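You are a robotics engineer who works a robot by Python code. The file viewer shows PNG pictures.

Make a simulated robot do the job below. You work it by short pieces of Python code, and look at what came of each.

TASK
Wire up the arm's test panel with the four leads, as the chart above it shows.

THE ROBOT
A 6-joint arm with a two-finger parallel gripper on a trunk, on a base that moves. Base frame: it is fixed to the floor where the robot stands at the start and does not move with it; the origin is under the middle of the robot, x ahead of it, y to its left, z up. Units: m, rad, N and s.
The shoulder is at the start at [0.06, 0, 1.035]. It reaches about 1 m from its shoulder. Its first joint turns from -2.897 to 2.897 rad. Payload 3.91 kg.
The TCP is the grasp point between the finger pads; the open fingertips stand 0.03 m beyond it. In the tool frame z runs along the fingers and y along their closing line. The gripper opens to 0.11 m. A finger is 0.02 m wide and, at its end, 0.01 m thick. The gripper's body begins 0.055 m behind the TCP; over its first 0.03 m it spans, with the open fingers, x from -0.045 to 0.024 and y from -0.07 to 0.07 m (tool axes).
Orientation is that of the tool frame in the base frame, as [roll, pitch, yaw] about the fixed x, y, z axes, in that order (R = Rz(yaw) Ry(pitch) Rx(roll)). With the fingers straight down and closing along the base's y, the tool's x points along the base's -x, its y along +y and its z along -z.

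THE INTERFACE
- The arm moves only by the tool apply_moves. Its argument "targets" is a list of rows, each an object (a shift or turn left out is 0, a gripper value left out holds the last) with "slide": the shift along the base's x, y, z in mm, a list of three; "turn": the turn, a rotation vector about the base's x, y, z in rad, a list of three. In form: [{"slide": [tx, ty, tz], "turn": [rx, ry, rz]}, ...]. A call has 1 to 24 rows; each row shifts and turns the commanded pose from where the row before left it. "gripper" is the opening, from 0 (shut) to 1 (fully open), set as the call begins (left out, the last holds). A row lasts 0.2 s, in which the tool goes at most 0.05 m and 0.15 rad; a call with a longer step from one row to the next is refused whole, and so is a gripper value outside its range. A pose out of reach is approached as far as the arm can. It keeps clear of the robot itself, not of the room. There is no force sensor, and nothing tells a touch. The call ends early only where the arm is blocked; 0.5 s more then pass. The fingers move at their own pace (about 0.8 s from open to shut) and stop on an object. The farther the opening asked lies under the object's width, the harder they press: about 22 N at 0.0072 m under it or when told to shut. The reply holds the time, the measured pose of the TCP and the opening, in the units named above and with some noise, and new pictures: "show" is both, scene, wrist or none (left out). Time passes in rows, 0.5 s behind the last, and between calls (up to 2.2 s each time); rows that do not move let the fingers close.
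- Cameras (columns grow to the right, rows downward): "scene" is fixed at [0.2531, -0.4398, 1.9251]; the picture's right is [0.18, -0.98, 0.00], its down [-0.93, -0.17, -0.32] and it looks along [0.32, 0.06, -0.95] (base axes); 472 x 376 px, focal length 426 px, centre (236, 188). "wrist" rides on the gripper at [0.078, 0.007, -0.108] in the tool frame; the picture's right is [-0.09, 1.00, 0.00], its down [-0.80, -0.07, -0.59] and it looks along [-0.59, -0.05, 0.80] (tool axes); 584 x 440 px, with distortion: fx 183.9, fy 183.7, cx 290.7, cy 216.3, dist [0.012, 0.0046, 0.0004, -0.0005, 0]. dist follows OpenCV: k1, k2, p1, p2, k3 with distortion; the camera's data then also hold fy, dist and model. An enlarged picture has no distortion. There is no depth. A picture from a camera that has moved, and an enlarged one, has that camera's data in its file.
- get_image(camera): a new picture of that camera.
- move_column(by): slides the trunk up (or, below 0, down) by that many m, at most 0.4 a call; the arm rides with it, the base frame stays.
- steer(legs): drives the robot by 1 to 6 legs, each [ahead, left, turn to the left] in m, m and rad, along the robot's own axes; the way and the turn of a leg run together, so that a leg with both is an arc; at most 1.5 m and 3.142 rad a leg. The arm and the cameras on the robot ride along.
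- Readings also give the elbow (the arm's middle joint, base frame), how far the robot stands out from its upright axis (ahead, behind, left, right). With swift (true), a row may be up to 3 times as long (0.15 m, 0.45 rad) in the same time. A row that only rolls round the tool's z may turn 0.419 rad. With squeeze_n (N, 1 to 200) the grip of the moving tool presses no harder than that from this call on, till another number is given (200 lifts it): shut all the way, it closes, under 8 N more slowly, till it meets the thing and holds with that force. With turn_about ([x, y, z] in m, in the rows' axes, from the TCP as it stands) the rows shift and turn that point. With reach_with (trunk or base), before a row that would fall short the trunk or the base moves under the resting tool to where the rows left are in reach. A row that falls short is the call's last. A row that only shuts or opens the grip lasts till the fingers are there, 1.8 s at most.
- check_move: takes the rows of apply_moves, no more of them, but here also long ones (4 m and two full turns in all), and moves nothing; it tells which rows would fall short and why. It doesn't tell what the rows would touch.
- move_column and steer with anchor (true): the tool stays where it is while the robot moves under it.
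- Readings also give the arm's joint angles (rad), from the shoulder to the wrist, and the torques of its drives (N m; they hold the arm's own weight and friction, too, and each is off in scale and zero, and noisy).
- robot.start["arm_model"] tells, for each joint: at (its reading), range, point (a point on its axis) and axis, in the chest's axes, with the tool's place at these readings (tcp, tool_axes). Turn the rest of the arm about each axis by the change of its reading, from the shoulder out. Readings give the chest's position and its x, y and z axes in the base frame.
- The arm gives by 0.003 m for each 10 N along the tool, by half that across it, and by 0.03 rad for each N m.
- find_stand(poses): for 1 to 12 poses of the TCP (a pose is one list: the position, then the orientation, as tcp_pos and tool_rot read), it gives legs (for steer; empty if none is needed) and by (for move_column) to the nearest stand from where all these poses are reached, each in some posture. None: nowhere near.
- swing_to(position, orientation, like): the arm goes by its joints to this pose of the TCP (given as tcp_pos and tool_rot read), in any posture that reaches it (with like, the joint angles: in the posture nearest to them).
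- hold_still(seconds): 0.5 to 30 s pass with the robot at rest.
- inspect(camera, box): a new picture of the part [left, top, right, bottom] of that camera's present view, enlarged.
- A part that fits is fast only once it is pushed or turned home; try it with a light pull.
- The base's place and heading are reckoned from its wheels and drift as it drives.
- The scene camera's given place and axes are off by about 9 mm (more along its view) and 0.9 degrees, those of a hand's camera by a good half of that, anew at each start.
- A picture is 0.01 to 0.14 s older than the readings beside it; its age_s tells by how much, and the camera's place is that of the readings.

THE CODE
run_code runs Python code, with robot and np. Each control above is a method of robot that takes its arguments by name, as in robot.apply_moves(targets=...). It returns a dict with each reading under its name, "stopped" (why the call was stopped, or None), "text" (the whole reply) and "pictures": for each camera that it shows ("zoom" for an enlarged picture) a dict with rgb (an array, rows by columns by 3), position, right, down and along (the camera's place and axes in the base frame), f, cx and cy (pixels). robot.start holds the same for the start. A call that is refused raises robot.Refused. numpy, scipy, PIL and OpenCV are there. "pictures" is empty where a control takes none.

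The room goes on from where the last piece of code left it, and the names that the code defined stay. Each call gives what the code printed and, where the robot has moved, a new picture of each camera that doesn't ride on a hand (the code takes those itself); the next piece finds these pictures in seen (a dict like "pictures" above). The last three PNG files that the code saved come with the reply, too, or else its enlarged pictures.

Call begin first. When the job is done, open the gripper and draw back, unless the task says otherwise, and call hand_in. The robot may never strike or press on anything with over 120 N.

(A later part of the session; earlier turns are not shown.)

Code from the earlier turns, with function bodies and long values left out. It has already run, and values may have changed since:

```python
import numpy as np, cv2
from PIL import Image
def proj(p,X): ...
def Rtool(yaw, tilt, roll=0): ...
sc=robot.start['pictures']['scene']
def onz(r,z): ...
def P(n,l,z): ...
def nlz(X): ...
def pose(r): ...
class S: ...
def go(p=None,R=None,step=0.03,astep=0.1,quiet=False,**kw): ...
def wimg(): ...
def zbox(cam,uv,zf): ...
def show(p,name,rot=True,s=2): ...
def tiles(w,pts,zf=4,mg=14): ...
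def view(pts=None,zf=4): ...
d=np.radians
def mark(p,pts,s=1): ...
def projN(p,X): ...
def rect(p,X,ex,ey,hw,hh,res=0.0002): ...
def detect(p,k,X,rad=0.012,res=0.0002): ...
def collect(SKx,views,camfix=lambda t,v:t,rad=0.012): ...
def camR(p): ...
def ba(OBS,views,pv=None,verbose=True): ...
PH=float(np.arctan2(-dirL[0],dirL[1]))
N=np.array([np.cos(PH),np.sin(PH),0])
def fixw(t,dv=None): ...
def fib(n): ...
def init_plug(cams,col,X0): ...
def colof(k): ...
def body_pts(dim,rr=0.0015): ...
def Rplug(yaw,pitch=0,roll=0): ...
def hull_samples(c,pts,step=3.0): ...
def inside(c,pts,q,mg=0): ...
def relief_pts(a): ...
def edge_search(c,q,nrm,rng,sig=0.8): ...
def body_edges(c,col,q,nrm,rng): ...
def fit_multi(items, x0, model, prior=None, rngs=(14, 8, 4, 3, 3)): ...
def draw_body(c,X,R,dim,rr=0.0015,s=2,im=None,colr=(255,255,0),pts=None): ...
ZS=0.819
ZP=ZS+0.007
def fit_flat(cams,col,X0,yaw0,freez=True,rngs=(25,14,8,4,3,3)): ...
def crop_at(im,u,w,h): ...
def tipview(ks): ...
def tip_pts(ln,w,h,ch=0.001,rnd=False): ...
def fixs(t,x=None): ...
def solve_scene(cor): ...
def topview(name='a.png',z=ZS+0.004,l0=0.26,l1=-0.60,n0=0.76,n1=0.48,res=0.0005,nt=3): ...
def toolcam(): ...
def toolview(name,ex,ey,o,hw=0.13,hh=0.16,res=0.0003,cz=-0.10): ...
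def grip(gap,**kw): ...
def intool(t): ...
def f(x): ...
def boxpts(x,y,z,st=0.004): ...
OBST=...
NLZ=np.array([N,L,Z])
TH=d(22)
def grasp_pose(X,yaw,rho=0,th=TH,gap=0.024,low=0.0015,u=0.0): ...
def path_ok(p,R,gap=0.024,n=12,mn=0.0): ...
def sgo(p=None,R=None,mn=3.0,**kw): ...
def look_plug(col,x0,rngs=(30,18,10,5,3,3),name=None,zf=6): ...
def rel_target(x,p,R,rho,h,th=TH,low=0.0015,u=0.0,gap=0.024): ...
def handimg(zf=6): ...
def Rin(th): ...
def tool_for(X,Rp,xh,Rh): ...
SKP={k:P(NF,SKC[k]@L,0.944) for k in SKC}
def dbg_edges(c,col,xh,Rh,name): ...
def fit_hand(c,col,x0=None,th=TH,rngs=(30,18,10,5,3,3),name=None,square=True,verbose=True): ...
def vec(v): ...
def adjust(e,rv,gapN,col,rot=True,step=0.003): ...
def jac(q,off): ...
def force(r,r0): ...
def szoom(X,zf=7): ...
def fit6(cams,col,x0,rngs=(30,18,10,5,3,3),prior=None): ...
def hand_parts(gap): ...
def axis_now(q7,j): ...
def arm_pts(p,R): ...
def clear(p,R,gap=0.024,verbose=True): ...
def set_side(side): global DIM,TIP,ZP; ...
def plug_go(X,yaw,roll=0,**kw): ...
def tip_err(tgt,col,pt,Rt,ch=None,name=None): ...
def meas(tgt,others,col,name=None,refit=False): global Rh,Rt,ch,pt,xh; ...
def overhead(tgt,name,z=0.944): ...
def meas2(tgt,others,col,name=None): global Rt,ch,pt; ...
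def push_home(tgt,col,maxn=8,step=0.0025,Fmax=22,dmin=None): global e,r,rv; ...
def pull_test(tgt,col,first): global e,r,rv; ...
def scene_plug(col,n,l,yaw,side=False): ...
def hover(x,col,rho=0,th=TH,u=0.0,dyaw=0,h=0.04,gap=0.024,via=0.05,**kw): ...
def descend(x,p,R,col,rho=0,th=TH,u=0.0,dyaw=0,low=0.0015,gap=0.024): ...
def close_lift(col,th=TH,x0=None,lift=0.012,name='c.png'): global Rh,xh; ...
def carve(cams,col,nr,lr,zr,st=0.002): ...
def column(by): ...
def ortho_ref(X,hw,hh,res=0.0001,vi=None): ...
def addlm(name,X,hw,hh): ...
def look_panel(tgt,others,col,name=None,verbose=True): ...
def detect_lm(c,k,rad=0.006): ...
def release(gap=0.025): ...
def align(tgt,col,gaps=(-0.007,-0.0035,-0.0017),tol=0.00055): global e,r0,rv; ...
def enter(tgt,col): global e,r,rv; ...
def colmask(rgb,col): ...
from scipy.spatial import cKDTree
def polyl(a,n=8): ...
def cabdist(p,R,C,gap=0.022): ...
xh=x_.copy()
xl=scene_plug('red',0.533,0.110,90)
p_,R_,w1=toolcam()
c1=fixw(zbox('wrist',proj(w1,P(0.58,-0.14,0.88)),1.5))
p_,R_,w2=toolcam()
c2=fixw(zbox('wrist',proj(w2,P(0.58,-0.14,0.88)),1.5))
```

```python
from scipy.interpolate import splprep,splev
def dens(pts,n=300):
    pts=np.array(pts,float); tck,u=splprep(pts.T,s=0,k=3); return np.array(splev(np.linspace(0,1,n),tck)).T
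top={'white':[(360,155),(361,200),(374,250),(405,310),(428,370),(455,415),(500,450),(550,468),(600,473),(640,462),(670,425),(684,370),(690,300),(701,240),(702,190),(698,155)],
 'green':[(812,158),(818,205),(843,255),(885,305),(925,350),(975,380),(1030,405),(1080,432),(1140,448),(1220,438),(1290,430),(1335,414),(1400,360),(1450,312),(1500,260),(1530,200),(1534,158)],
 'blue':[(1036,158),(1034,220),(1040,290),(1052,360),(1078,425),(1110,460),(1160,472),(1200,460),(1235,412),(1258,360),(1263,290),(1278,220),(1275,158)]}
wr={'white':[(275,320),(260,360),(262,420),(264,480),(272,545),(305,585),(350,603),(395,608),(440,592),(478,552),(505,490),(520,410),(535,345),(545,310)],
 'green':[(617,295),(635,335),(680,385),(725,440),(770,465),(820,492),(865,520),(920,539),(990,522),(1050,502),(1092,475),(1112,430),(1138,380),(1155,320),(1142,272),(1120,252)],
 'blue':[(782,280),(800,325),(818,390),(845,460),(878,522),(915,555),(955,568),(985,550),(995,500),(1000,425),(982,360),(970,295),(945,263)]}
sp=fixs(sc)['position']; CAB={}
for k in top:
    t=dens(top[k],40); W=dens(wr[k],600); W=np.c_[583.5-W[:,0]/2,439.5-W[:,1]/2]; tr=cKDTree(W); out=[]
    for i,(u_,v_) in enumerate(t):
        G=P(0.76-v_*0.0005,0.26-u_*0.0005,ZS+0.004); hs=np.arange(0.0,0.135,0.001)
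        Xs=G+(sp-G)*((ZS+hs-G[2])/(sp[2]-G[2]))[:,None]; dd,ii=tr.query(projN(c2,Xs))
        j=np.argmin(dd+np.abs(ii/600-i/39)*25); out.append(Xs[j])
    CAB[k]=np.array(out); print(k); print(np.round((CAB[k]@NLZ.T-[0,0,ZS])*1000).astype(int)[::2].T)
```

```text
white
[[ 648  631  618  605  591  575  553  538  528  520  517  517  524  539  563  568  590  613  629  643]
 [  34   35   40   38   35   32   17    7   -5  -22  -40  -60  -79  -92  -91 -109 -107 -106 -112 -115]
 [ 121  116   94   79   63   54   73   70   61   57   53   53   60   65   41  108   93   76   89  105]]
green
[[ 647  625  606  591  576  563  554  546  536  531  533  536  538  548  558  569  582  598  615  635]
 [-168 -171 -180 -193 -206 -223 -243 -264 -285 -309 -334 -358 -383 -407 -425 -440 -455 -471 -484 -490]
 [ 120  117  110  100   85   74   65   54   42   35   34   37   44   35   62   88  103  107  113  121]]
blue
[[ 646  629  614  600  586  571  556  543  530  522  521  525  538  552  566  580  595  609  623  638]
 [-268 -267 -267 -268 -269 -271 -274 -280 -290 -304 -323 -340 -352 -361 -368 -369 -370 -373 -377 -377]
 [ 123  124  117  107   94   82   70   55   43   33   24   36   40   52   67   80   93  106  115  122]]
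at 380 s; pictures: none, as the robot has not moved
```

```python
prof=lambda n:np.interp(n,[.515,.53,.543,.556,.571,.586,.6,.614,.629,.646],[.052,.058,.066,.074,.084,.095,.106,.115,.121,.124])
out=[]
for u_,v_ in dens(top['white'],40):
    G=P(0.76-v_*0.0005,0.26-u_*0.0005,ZS+0.004); hs=np.arange(0.0,0.135,0.001); Xs=G+(sp-G)*((ZS+hs-G[2])/(sp[2]-G[2]))[:,None]
    out.append(Xs[np.argmin(np.abs(prof(Xs@N)-hs))])
CAB['white']=np.array(out); print(np.round((CAB['white']@NLZ.T-[0,0,ZS])*1000).astype(int)[::2].T)
from scipy.ndimage import gaussian_filter1d as gf
def updense(C): 
    C=gf(C,1,axis=0,mode='nearest'); t=np.linspace(0,len(C)-1,200); return np.array([np.interp(t,np.arange(len(C)),C[:,i]) for i in range(3)]).T
CD={k:updense(v) for k,v in CAB.items()}; CALL=np.vstack(list(CD.values()))
for th in (22,30):
  for n in (0.535,0.55,0.57):
    for yaw in (-90,-105):
        print(th,n,yaw,[(l,)+cabdist(*grasp_pose(P(n,l,ZP),PH+d(yaw),0,d(th))[:2],CALL,0.024) for l in (-0.12,-0.14,-0.16,-0.18,-0.20,-0.22,-0.24)])
print('left plug',[ (th,cabdist(*grasp_pose(xl[:3],xl[3],0,d(th))[:2],CALL,0.024)) for th in (18,22,26,30)])
for th in (22,26,30):
    a,B=grasp_pose(xl[:3],xl[3],0,d(th))[:2]; 
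    for t in ('24','POWER'):
        x_=np.r_[B.T@(xl[:3]-a),0,0,0]; a2,B2=tool_for(SKP[t]-0.014*N,Rplug(PH),x_,Rin(d(th))); print(th,t,cabdist(a2,B2,CALL,0.024)); clear(a2,B2,0.024)
```

```text
[[ 647  629  613  598  584  569  554  539  528  521  517  517  524  539  556  573  589  605  621  638]
 [  32   33   32   28   24   21   17    9   -4  -21  -40  -60  -78  -91  -99 -103 -108 -114 -119 -119]
 [ 124  121  114  105   94   83   72   64   57   54   53   53   56   64   74   86   98  109  118  123]]
22 0.535 -90 [(-0.12, -2.1, 'rail'), (-0.14, -2.1, 'rail'), (-0.16, -2.3, 'hous'), (-0.18, 3.7, 'hous'), (-0.2, 7.6, 'hous'), (-0.22, -2.1, 'rail'), (-0.24, -2.1, 'hous')]
22 0.535 -105 [(-0.12, -1.9, 'rail'), (-0.14, -3.0, 'hous'), (-0.16, -2.4, 'hous'), (-0.18, 8.1, 'hous'), (-0.2, -2.1, 'rail'), (-0.22, -2.3, 'hous'), (-0.24, -2.9, 'rail')]
22 0.55 -90 [(-0.12, -2.4, 'rail'), (-0.14, -2.3, 'rail'), (-0.16, -1.8, 'hous'), (-0.18, -2.4, 'hous'), (-0.2, -2.5, 'hous'), (-0.22, -1.9, 'hous'), (-0.24, -2.4, 'rail')]
22 0.55 -105 [(-0.12, -2.1, 'hous'), (-0.14, -2.1, 'hous'), (-0.16, -2.5, 'hous'), (-0.18, -2.4, 'hous'), (-0.2, -2.8, 'hous'), (-0.22, -2.8, 'rail'), (-0.24, -2.8, 'hous')]
22 0.57 -90 [(-0.12, -2.4, 'rail'), (-0.14, -1.9, 'hous'), (-0.16, -1.8, 'hous'), (-0.18, -2.4, 'hous'), (-0.2, -2.5, 'hous'), (-0.22, -1.9, 'hous'), (-0.24, -2.4, 'rail')]
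22 0.57 -105 [(-0.12, -2.4, 'bump'), (-0.14, -2.2, 'rail'), (-0.16, -2.4, 'hous'), (-0.18, -2.1, 'hous'), (-0.2, -2.2, 'bump'), (-0.22, -2.5, 'hous'), (-0.24, -2.6, 'rail')]
30 0.535 -90 [(-0.12, 1.1, 'fing'), (-0.14, -2.5, 'rail'), (-0.16, -1.9, 'rail'), (-0.18, -2.3, 'hous'), (-0.2, 5.2, 'hous'), (-0.22, 3.5, 'rail'), (-0.24, -2.8, 'rail')]
30 0.535 -105 [(-0.12, -2.2, 'rail'), (-0.14, -2.2, 'rail'), (-0.16, -2.9, 'hous'), (-0.18, -1.9, 'hous'), (-0.2, 2.3, 'hous'), (-0.22, -2.4, 'hous'), (-0.24, -2.5, 'hous')]
30 0.55 -90 [(-0.12, 1.0, 'fing'), (-0.14, -2.1, 'rail'), (-0.16, -2.0, 'hous'), (-0.18, -2.3, 'hous'), (-0.2, -2.1, 'hous'), (-0.22, -2.2, 'hous'), (-0.24, -2.5, 'rail')]
30 0.55 -105 [(-0.12, 0.8, 'cam'), (-0.14, -2.1, 'hous'), (-0.16, -2.1, 'rail'), (-0.18, -1.5, 'hous'), (-0.2, -1.9, 'hous'), (-0.22, -2.3, 'hous'), (-0.24, -2.6, 'hous')]
30 0.57 -90 [(-0.12, 0.6, 'bump'), (-0.14, -2.1, 'bump'), (-0.16, -2.4, 'hous'), (-0.18, -1.6, 'hous'), (-0.2, -2.5, 'hous'), (-0.22, -1.9, 'rail'), (-0.24, -2.5, 'rail')]
30 0.57 -105 [(-0.12, -2.6, 'bump'), (-0.14, -2.1, 'hous'), (-0.16, -1.8, 'rail'), (-0.18, -1.6, 'hous'), (-0.2, -2.5, 'bump'), (-0.22, -2.6, 'rail'), (-0.24, -3.0, 'rail')]
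left plug [(18, (9.0, '')), (22, (9.0, '')), (26, (7.4, 'hous')), (30, (0.6, 'hous'))]
22 24 (9.0, '')
[(4.5, 'bump', 'boxes'), (4.7, 'fing', 'boxes'), (27.3, 'rail', 'boxes'), (31.4, 'hous', 'boxes')] [-0.05  0.8   1.45 -0.24  0.54  0.51]
22 POWER (9.0, '')
[(4.5, 'bump', 'boxes'), (4.7, 'fing', 'boxes'), (18.3, 'fing', 'plug_LINK'), (27.3, 'rail', 'boxes')] [ 0.31  0.79  1.43  0.02  0.55 -0.05]
26 24 (9.0, '')
[(5.0, 'fing', 'boxes'), (11.2, 'bump', 'boxes'), (33.2, 'rail', 'boxes'), (35.9, 'fing', 'buttons')] [-0.06  0.79  1.52 -0.36  0.42  0.63]
26 POWER (9.0, '')
[(5.0, 'fing', 'boxes'), (11.2, 'bump', 'boxes'), (17.9, 'fing', 'plug_LINK'), (33.2, 'rail', 'boxes')] [ 0.31  0.77  1.48  0.04  0.44 -0.07]
30 24 (9.0, '')
[(5.3, 'fing', 'boxes'), (17.9, 'bump', 'boxes'), (36.6, 'fing', 'buttons'), (39.1, 'rail', 'boxes')] [-0.05  0.78  1.6  -0.57  0.31  0.84]
30 POWER (9.0, '')
[(5.3, 'fing', 'boxes'), (17.2, 'fing', 'plug_LINK'), (17.9, 'bump', 'boxes'), (39.1, 'rail', 'boxes')] [ 0.31  0.76  1.52  0.06  0.33 -0.08]
at 380 s; pictures: none, as the robot has not moved
```

```python
set_side(False); THG=d(22); DY=0; U=0.0
sgo(P(0.46,0.05,1.05),Rtool(PH+d(50),THG),step=0.03)
x,p,R=hover(xl,'red',0,THG,U,DY,via=0.03)
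```

```text
at [0.4594 0.05   1.0511] err mm [-0.6172  0.0051  1.1   ] rot mrad [-4.0711 -3.3572  2.4302] gap 0.0252 q [0.176, 0.318, 0.0, 1.834, 0.389, 0.744, -1.03]
[(1.5, 'fing', 'shelf'), (50.4, 'hous', 'plug_TP'), (58.6, 'rail', 'plug_TP'), (72.3, 'neck', 'plug_TP')] [ 0.15  0.92  1.54  0.6   0.72 -1.91]
at [0.5018 0.0958 1.0034] err mm [-0.0414 -0.8605  1.3384] rot mrad [-5.9704  0.5722  0.3827] gap 0.0252 q [0.138, 0.571, 0.0, 1.616, 0.468, 0.951, -1.7]
at [0.5307 0.0959 0.892 ] err mm [-1.072  -0.7161 -0.0616] rot mrad [-3.9695  0.5705 -2.6167] gap 0.0252 q [0.152, 0.833, 0.0, 1.56, 0.553, 0.775, -1.845]
plug [533.5714 107.5526 826.7281] yaw 89.77 res 0.32 158 in tool [11.9583 -3.0679 66.0359]
at 386 s; pictures: scene, a.png
```

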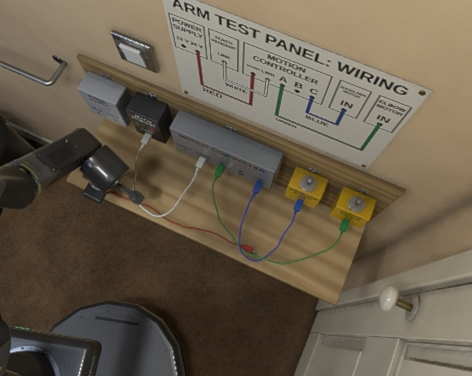

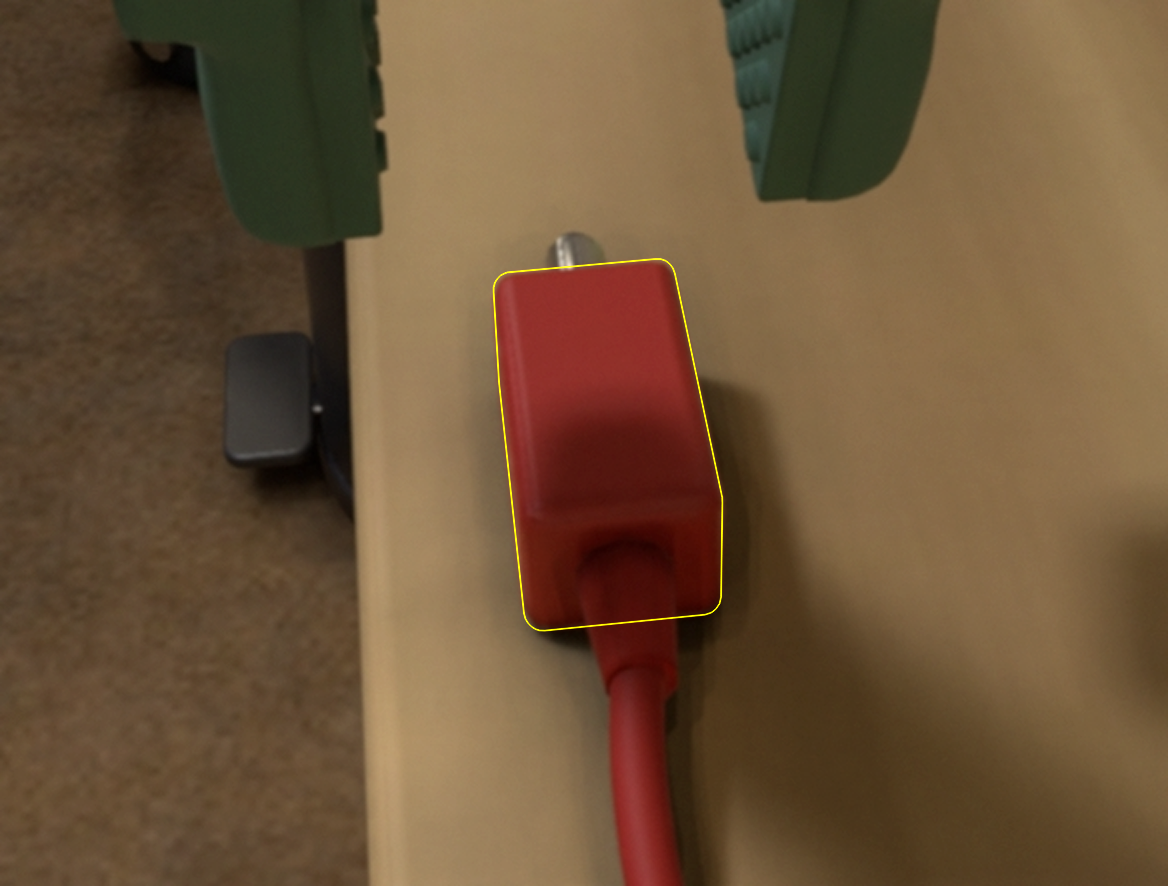

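```python
x,p,R=descend(x,p,R,'red',0,THG,U,DY)
print(nlz(p), S.last['joint angles'])
```

```text
to go mm [  3.0455   2.1423 -25.6998] mrad [ 3.8078 -0.9227  2.0989]
tq [-0.62, -23.19, 0.17, -1.44, -0.25, 0.26, 0.08]
plug [533.4281 108.9387 826.3361] yaw 89.81 res 0.26 166 in tool [ 5.1139  0.2065 41.4445]
to go mm [ -0.061   -0.0838 -11.1804] mrad [-9.1736  3.3934  0.9679]
tq [-0.24, -23.62, 0.14, -1.51, -0.2, 0.3, 0.02]
plug [533.5978 106.8064 825.5231] yaw 89.83 res 0.33 167 in tool [ 0.7591 -0.4154 31.9138]
to go mm [ 0.5527  0.214  -3.7332] mrad [-6.8303  3.78    2.1596]
tq [-1.02, -23.15, 0.13, -1.49, -0.2, 0.24, 0.05]
plug [533.4566 108.9762 825.5973] yaw 89.86 res 0.33 166 in tool [-1.1134  0.3622 28.36  ]
to go mm [-0.2005  0.5894  0.2594] mrad [-6.5581  5.2952  1.9735]
[0.5336 0.0971 0.8514] [0.157, 0.923, 0.0, 1.539, 0.611, 0.719, -1.92]
at 389 s; pictures: scene, b.png
```

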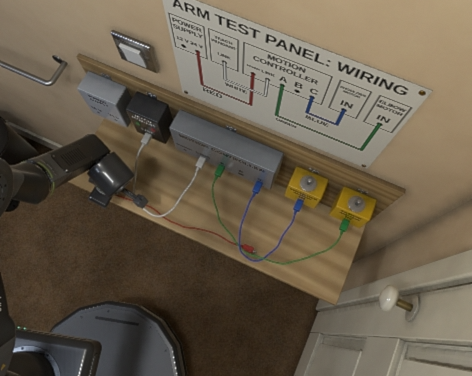

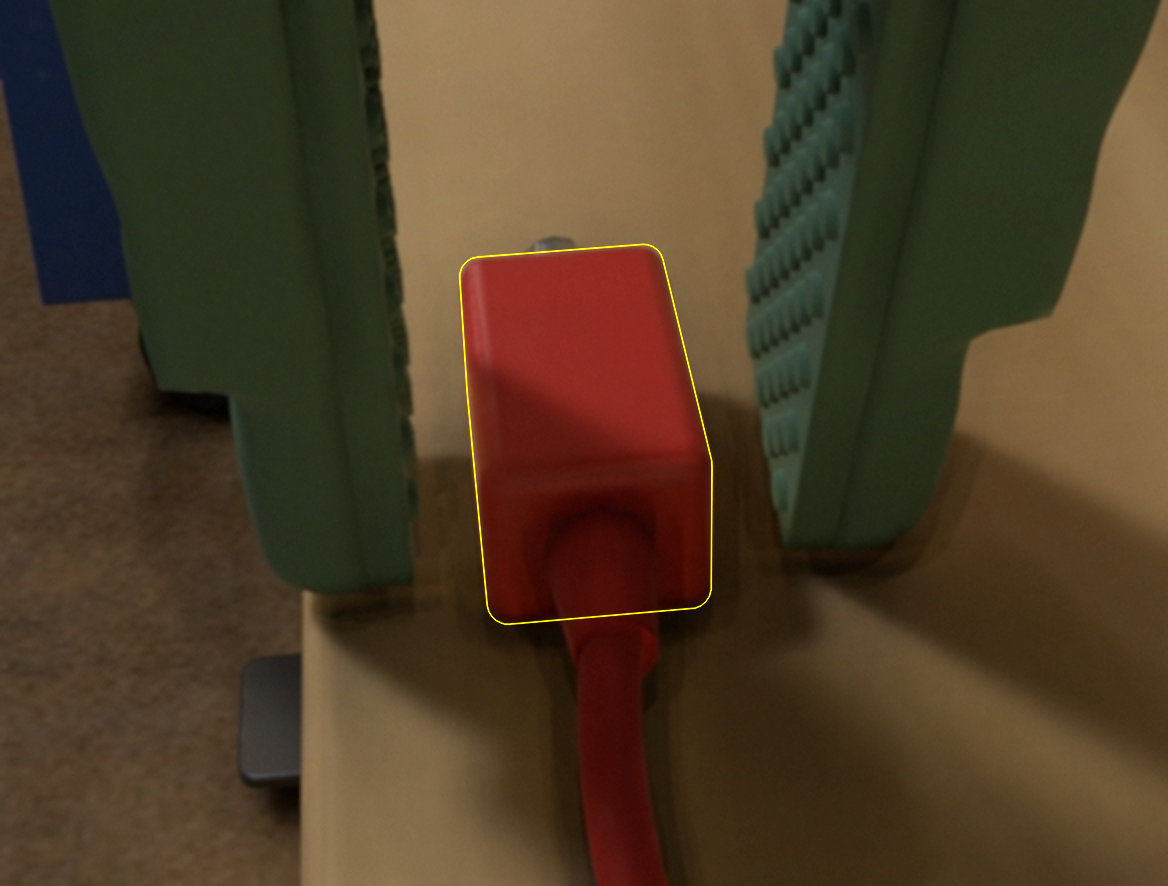

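```python
xpre=R.T@(x[:3]-p)
close_lift('red',THG,np.r_[xpre[0],0,xpre[2],0,0,0])
```

```text
gap 0.0148 None
in hand mm [-0.33 -0.05 28.37] roll,pitch,yaw deg [ 0.26 -0.16  0.46] res 0.2 120 tip [-21.68   0.13  36.93]
gap 0.0148
at 391 s; pictures: scene, c.png
```

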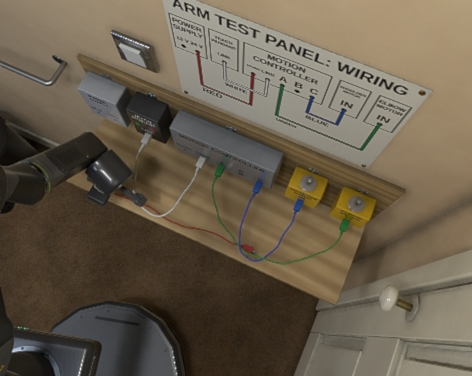

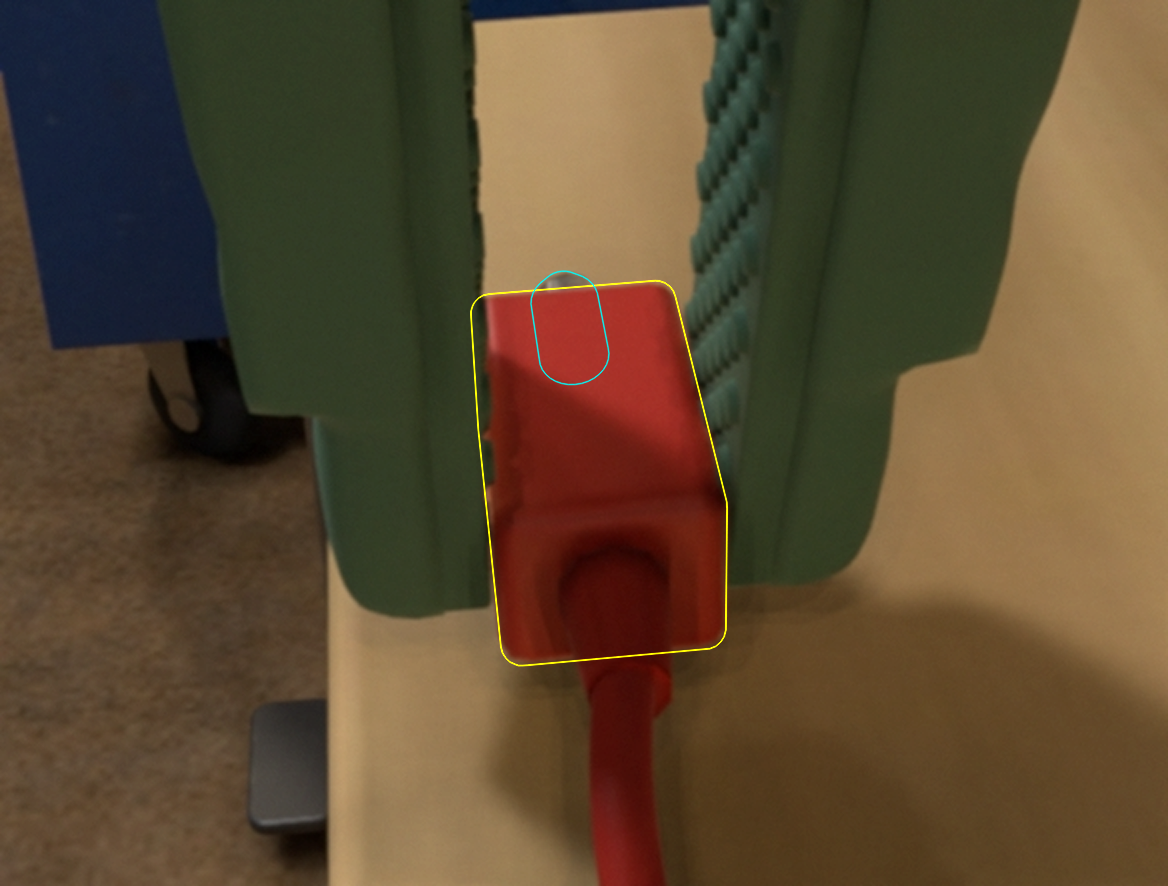

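```python
plug_go(P(0.53,0.16,0.848),PH+d(90),step=0.008)
plug_go(P(0.528,0.205,0.852),PH+d(88),step=0.008)
T=topview()
```

```text
at [0.5285 0.1493 0.877 ] err mm [-1.2129  0.1127  2.788 ] rot mrad [ 3.8097 -0.6796  3.3404] gap 0.0148 q [0.045, 0.867, 0.0, 1.555, 0.592, 0.709, -1.787]
at [0.5258 0.1932 0.8796] err mm [-1.5779 -0.973   1.388 ] rot mrad [ 4.6642 -3.643  -2.8761] gap 0.0148 q [-0.051, 0.864, 0.0, 1.548, 0.599, 0.663, -1.663]
at 394 s; pictures: scene, a.png
```

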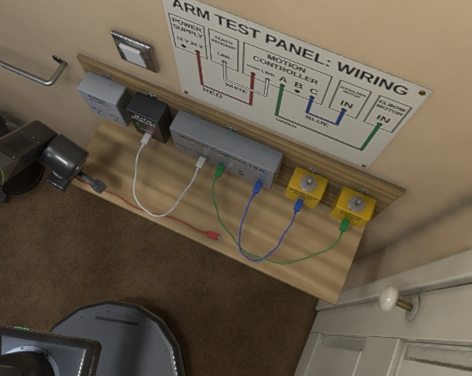

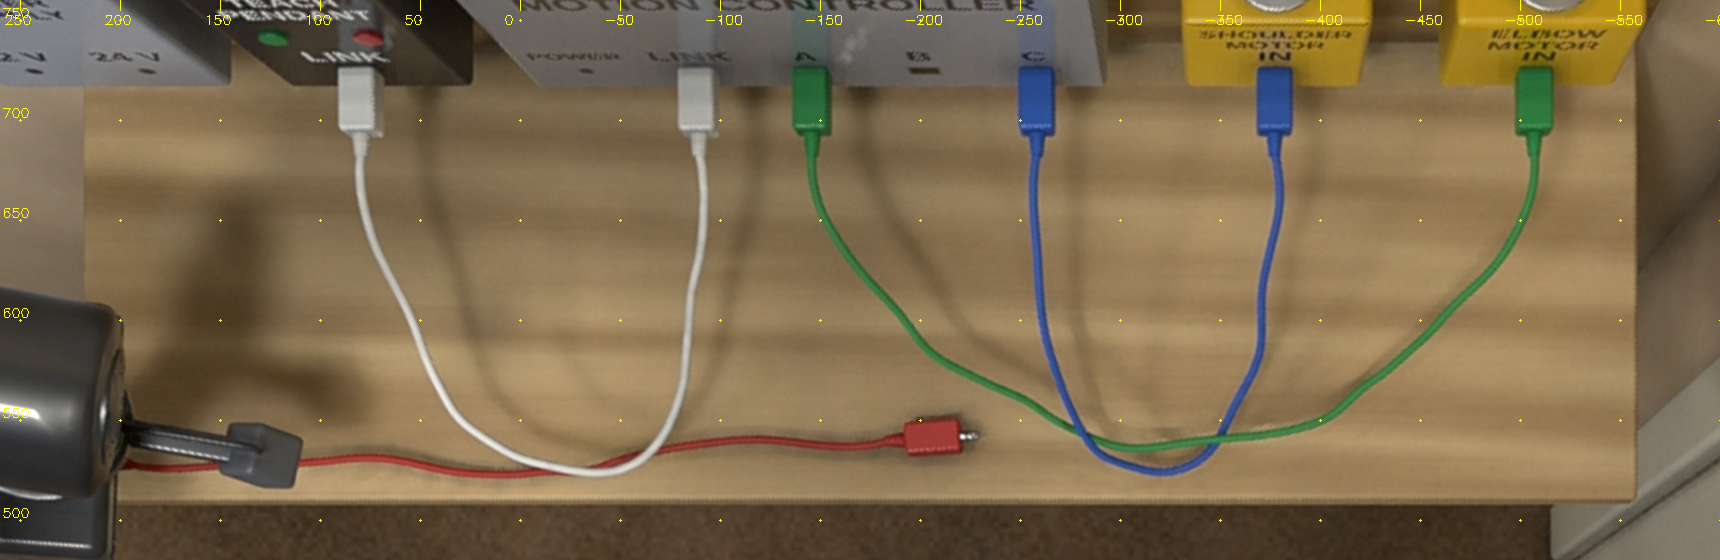

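```python
plug_go(P(0.565,0.185,0.885),PH+d(62),step=0.012,astep=0.07)
plug_go(P(0.60,0.155,0.925),PH+d(30),step=0.012,astep=0.07)
plug_go(P(0.625,0.13,0.944),PH,step=0.012,astep=0.07)
plug_go(SKP['24']-(0.014+0.009+0.02)*N,PH,step=0.01)
OT=['12','t12','tTP','POWER','tPOWER']
pt,Rt,ch=look_panel('24',OT,'red'); x_,R_=fit_hand(ch,'red',xh,th=THG,rngs=(10,5,3,3)); e,rv=tip_err('24','red',pt,Rt,ch,'a.png')
```

```text
at [0.5585 0.1763 0.9134] err mm [-1.209   0.7606  2.188 ] rot mrad [ 0.8412 -0.1515  3.406 ] gap 0.0148 q [-0.04, 0.792, 0.0, 1.566, 0.503, 0.553, -1.161]
at [0.5895 0.1487 0.9522] err mm [-0.9632 -1.0479  0.988 ] rot mrad [-7.8018 -0.7965  2.9465] gap 0.0148 q [-0.066, 0.726, 0.0, 1.606, 0.126, 0.438, -0.281]
at [0.6138 0.1286 0.971 ] err mm [-0.2964 -1.6106  0.788 ] rot mrad [-4.3705  1.2119 -0.5328] gap 0.0148 q [-0.084, 0.726, 0.0, 1.609, -0.318, 0.469, 0.627]
at [0.6278 0.1257 0.9707] err mm [-2.3861 -1.3218  0.488 ] rot mrad [-4.3711  1.2097  0.4672] gap 0.0148 q [-0.068, 0.749, 0.0, 1.56, -0.291, 0.492, 0.585]
seen [('12', 6.3), ('t12', 0.99), ('tTP', 0.98), ('POWER', 6.4), ('tPOWER', 0.98)] res [ 0.8 -0.4 -0.8  0.   0.1  0.4  2.9 -0.3 -2.4  0.3] corr [-0.5  0.4 -0.2] [-0.3 -0.6  1. ]
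in hand mm [-0.44 -0.08 28.68] roll,pitch,yaw deg [0.   0.24 0.71] res 0.21 118 tip [-21.73   0.21  37.38]
tip-socket (N,L,z) mm [-24.17  -2.42   0.03] roll,pitch,yaw mrad [-4.8 -1.1  1.5]
at 402 s; pictures: scene, a.png
```

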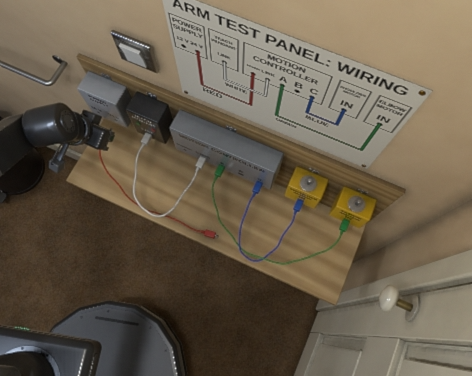

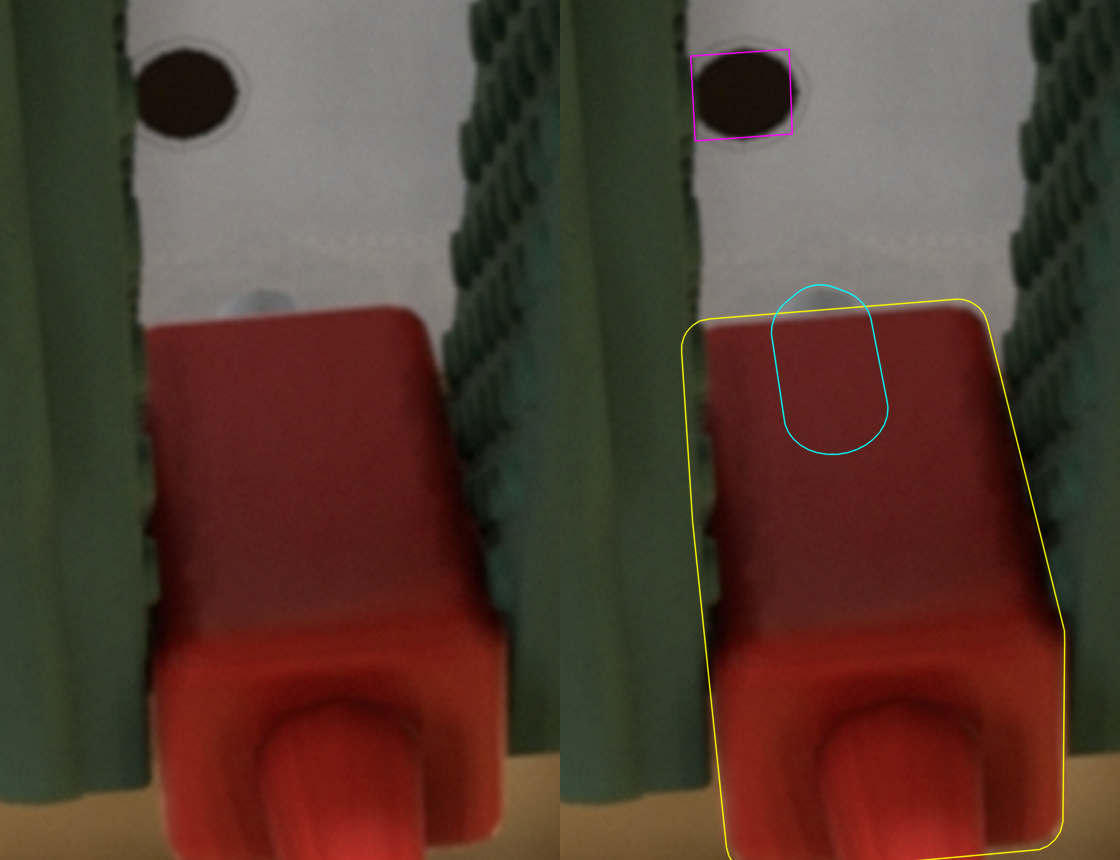

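```python
xh,Rh=x_,R_
OT=['12','t12','tTP','tPOWER','tLINK']
e,rv=meas2('24',OT,'red')
print(align('24','red',gaps=(-0.011,-0.006,-0.003)))
```

```text
tip-socket (N,L,z) mm [-23.91  -2.3   -0.38] roll,pitch,yaw mrad [-10.2   6.8   4.5]
moved [12.73  2.18  0.15] tq [-0.09, -23.3, 0.11, -3.24, -0.61, -0.22, 0.02] gap 0.0148
tip-socket (N,L,z) mm [-10.18   0.6    0.01] roll,pitch,yaw mrad [1.  4.  3.9]
moved [ 4.18 -0.6  -0.01] tq [-0.97, -22.64, 0.1, -3.26, -0.76, -0.2, 0.11] gap 0.0148
tip-socket (N,L,z) mm [-5.76 -0.88 -0.33] roll,pitch,yaw mrad [ 1.2  3.6 -4.5]
moved [2.76 0.88 0.33] tq [-0.76, -22.71, 0.14, -3.27, -0.62, -0.2, 0.01] gap 0.0148
tip-socket (N,L,z) mm [-2.64  0.79  0.06] roll,pitch,yaw mrad [ 1.1  3.3 -4.3]
moved [-0.   -0.63 -0.05] tq [-0.24, -23.48, 0.09, -3.06, -0.71, -0.38, 0.04] gap 0.0148
tip-socket (N,L,z) mm [-3.27  0.16  0.27] roll,pitch,yaw mrad [ 0.9  3.4 -4.5]
True
at 405 s; pictures: scene, a.png
```

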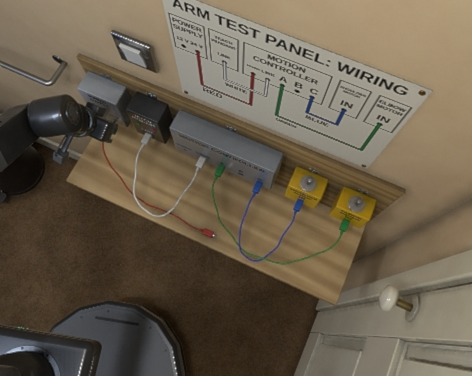

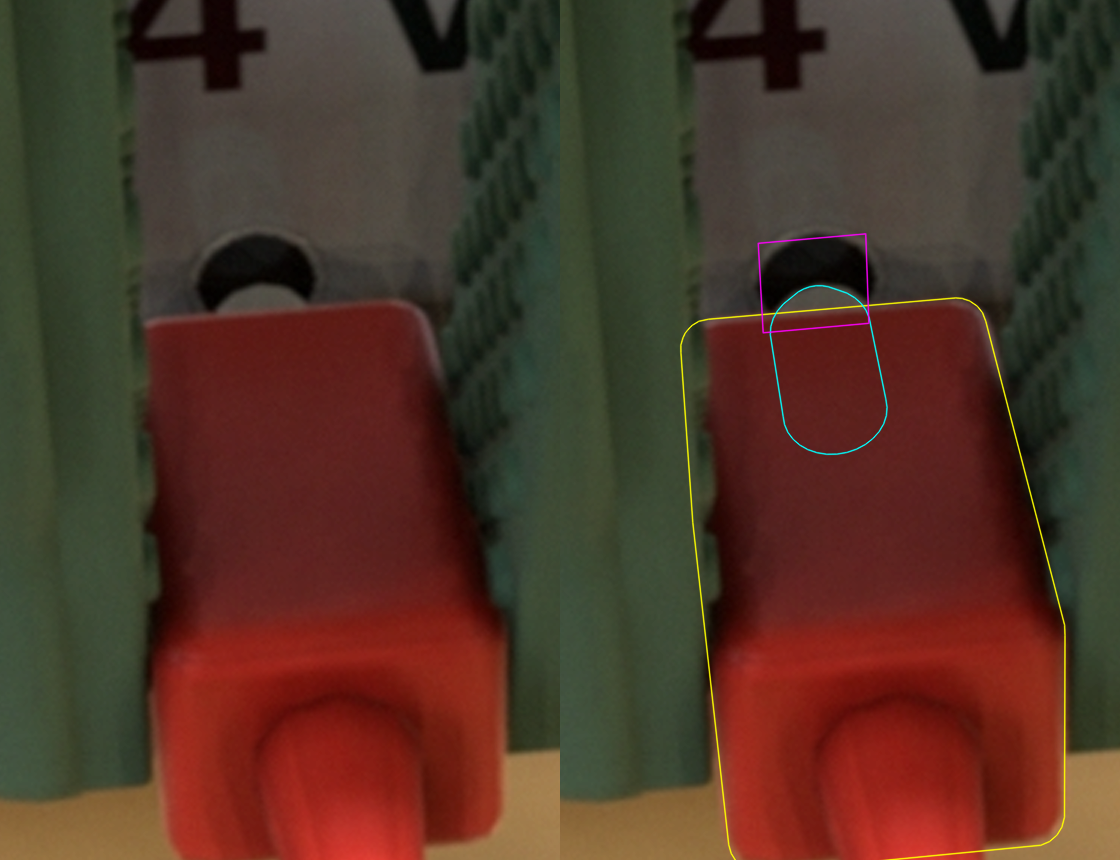

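```python
enter('24','red')
```

```text
moved [ 4.77 -0.1  -0.16] tq [0.59, -23.62, 0.15, -4.03, -0.86, -0.58, 0.05] gap 0.0148
push force est (N,L,z) [ 1.9 -0.9  0.1]
tip-socket (N,L,z) mm [ 0.89 -0.    0.02] roll,pitch,yaw mrad [ 1.7  6.1 -3.6]
push force est (N,L,z) [ 6.1 -2.4 -1. ]
seen [('12', 6.4), ('t12', 0.96), ('tTP', 0.97), ('tPOWER', 0.98), ('tLINK', 0.96)] res [ 1.  -0.1 -1.1  0.4  0.2 -0.4  0.3 -0.5 -0.4  0.6] corr [-0.4  1.4 -0.5] [-0.3  0.4 -2.8]
in hand mm [-0.61 -0.03 28.94] roll,pitch,yaw deg [ 0.49 -0.01  1.29] res 0.23 119 tip [-21.93   0.49  37.55]
tip-socket (N,L,z) mm [ 3.16 -0.01  0.03] roll,pitch,yaw mrad [ 1.9  9.8 -1.9]
at 407 s; pictures: scene, b.png
```

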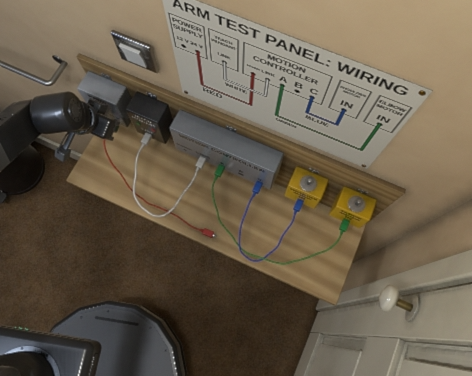

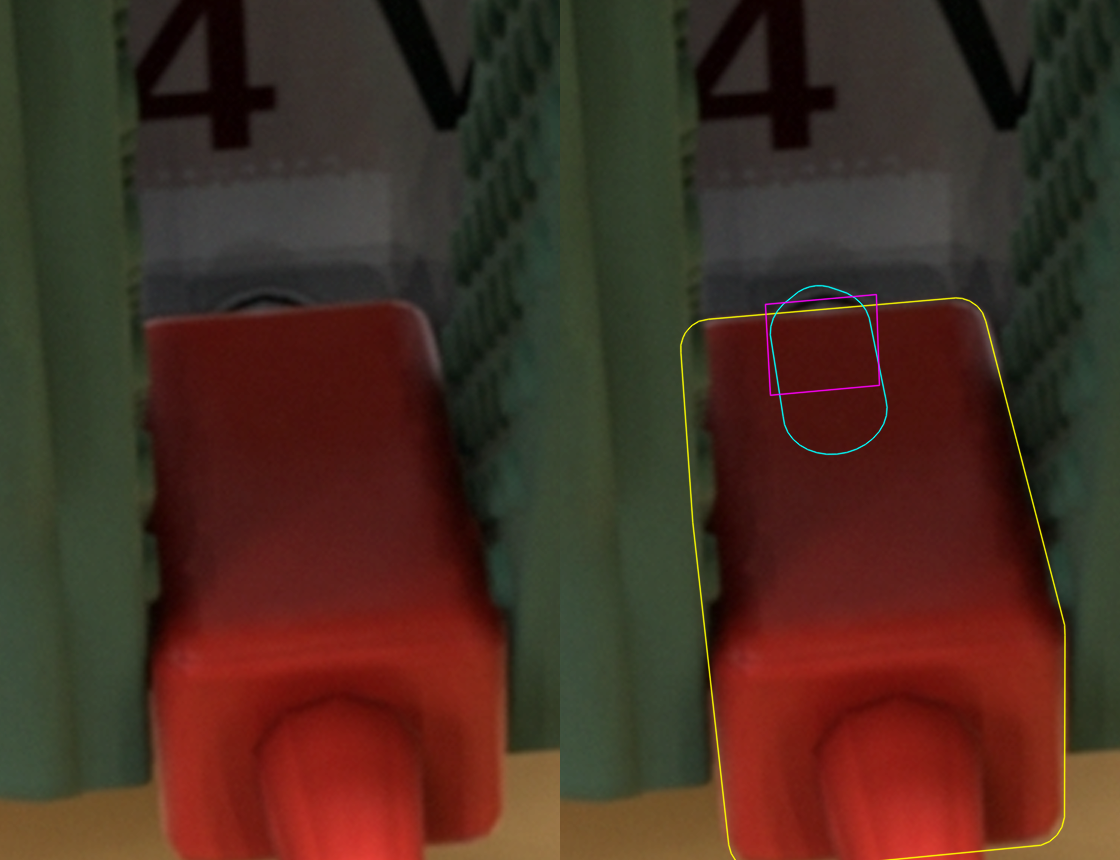

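```python
push_home('24','red',maxn=7,step=0.002,Fmax=20,dmin=0.0075)
```

```text
push force est (N,L,z) [ 9.5 -1.8 -1.8]
tip-socket (N,L,z) mm [ 3.8  -0.01  0.02] roll,pitch,yaw mrad [ 1.  14.6 -3.3]
push force est (N,L,z) [12.8 -2.4 -2.3]
tip-socket (N,L,z) mm [ 4.76 -0.02  0.02] roll,pitch,yaw mrad [ 1.3 16.  -2.8]
push force est (N,L,z) [10.7 -1.4 -1.7]
tip-socket (N,L,z) mm [ 7.91 -0.02 -0.03] roll,pitch,yaw mrad [ 1.1 13.2 -3.5]
push force est (N,L,z) [11.6 -0.4 -2. ]
tip-socket (N,L,z) mm [ 9.16 -0.03 -0.07] roll,pitch,yaw mrad [ 0.5 14.6 -4.5]
push force est (N,L,z) [16.1 -0.9 -3.2]
tip-socket (N,L,z) mm [ 9.22 -0.03 -0.09] roll,pitch,yaw mrad [ 0.7 17.4 -2.1]
home
at 410 s; pictures: scene, a.png
```

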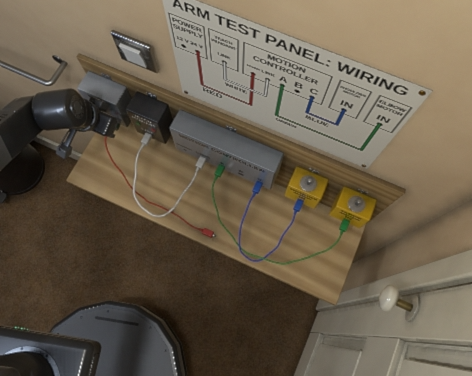

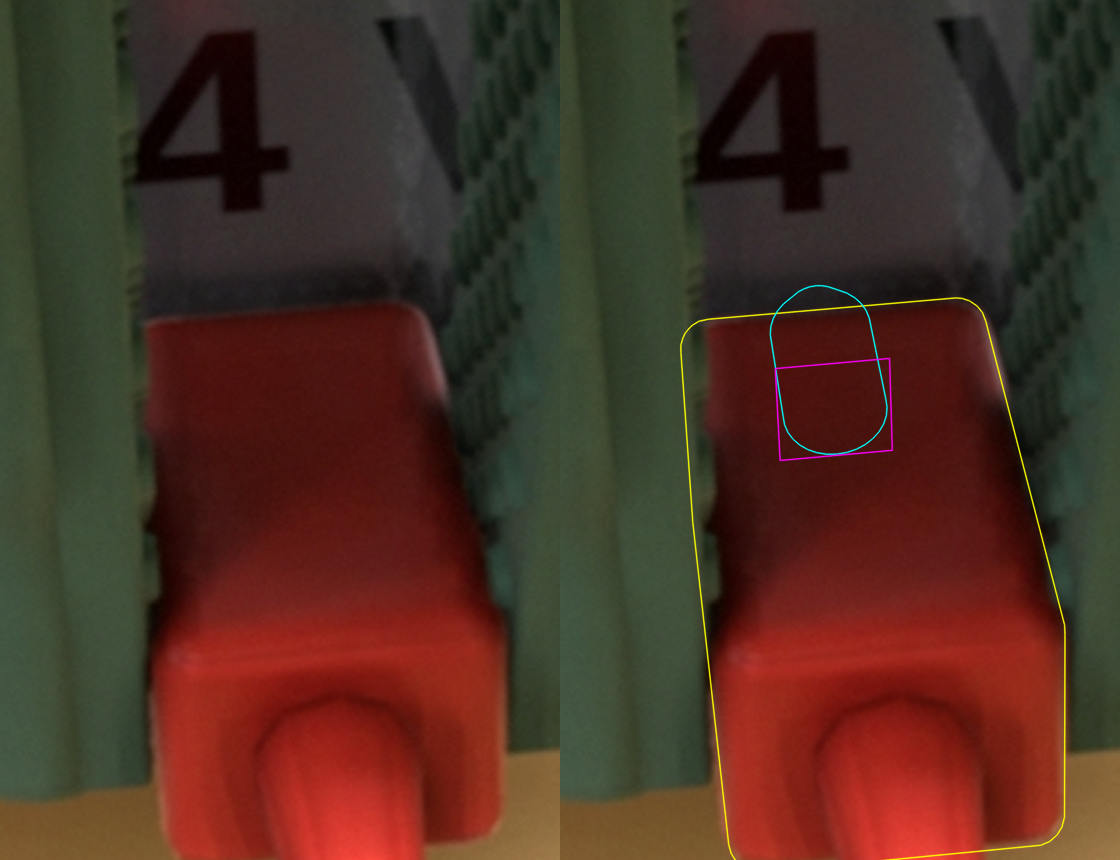

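```python
pull_test('24','red',0.006); e,rv=meas2('24',OT,'red','a.png')
```

```text
push force est (N,L,z) [ 1.9 -2.4  3. ]
tip-socket (N,L,z) mm [ 9.26 -0.03 -0.05] roll,pitch,yaw mrad [ 1.9  9.9 -2.5]
push force est (N,L,z) [-3.5 -0.7  3.6]
tip-socket (N,L,z) mm [ 9.26 -0.04  0.  ] roll,pitch,yaw mrad [ 2.3  5.6 -1.9]
push force est (N,L,z) [ 2.9 -1.7  0.6]
tip-socket (N,L,z) mm [ 9.21 -0.04 -0.  ] roll,pitch,yaw mrad [ 2.6  7.3 -2. ]
tip-socket (N,L,z) mm [ 9.21 -0.04 -0.  ] roll,pitch,yaw mrad [ 2.6  7.3 -2. ]
at 412 s; pictures: scene, a.png
```

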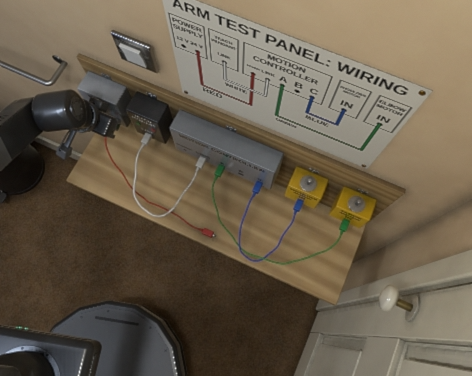

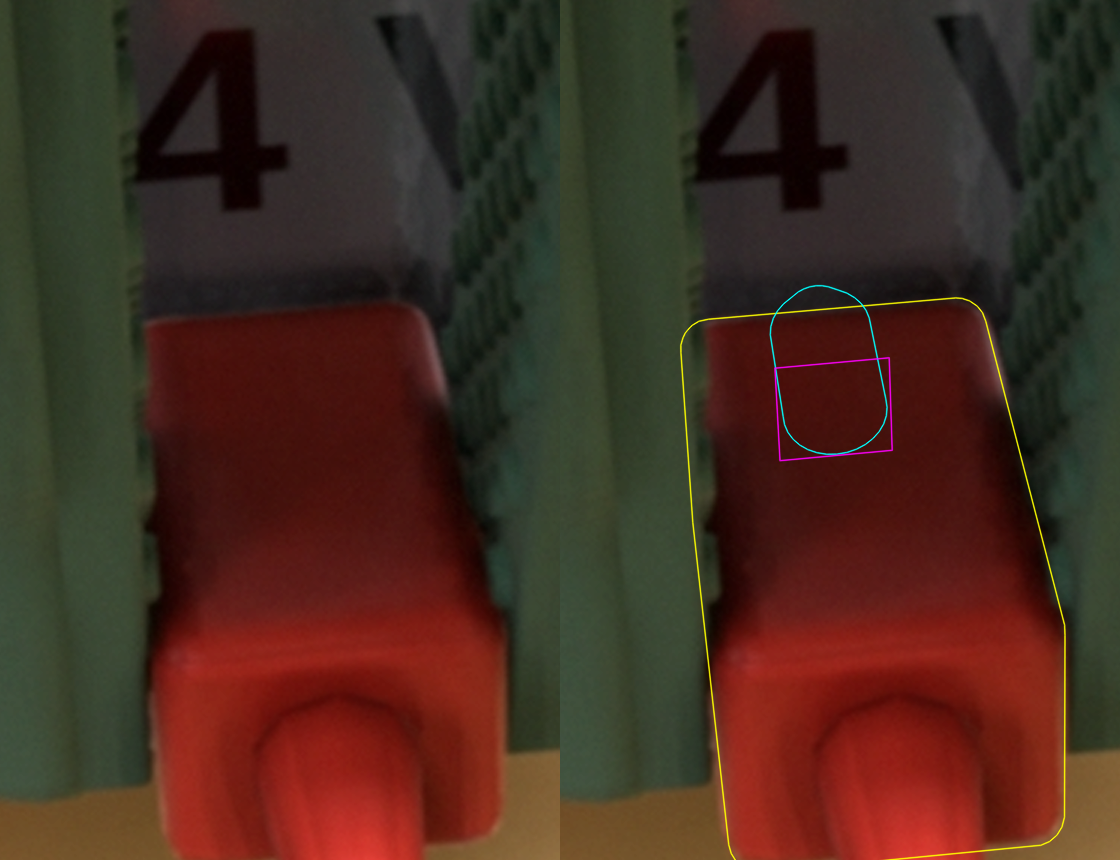

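```python
release()
OBST['plug_24']=([0.64,0.118,0.936],[0.69,0.136,0.952])
sgo(P(0.42,0.2,1.08),Rtool(PH,TH),step=0.025)
T=topview(); overhead('24','b.png',z=0.951)
xr=scene_plug('red',0.537,-0.185,-95)
```

```text
gap 0.0249 None
at [0.6133 0.1278 1.0453] err mm [ 0.0882 -0.9431  1.6871] rot mrad [ 2.2123 -0.1515  0.7453] gap 0.0249 q [-0.08, 0.604, 0.0, 1.543, -0.22, 0.641, 0.527]
at [0.4201 0.1989 1.0809] err mm [ 0.0653 -1.0683  0.9   ] rot mrad [ 1.4799  0.968  -5.402 ] gap 0.0249 q [-0.468, 0.255, 0.0, 1.963, -0.417, 0.679, 1.047]
red [ 541.0091 -191.6257  825.9999] yaw -89.0 res 0.14 71
at 419 s; pictures: scene, a.png, b.png
```

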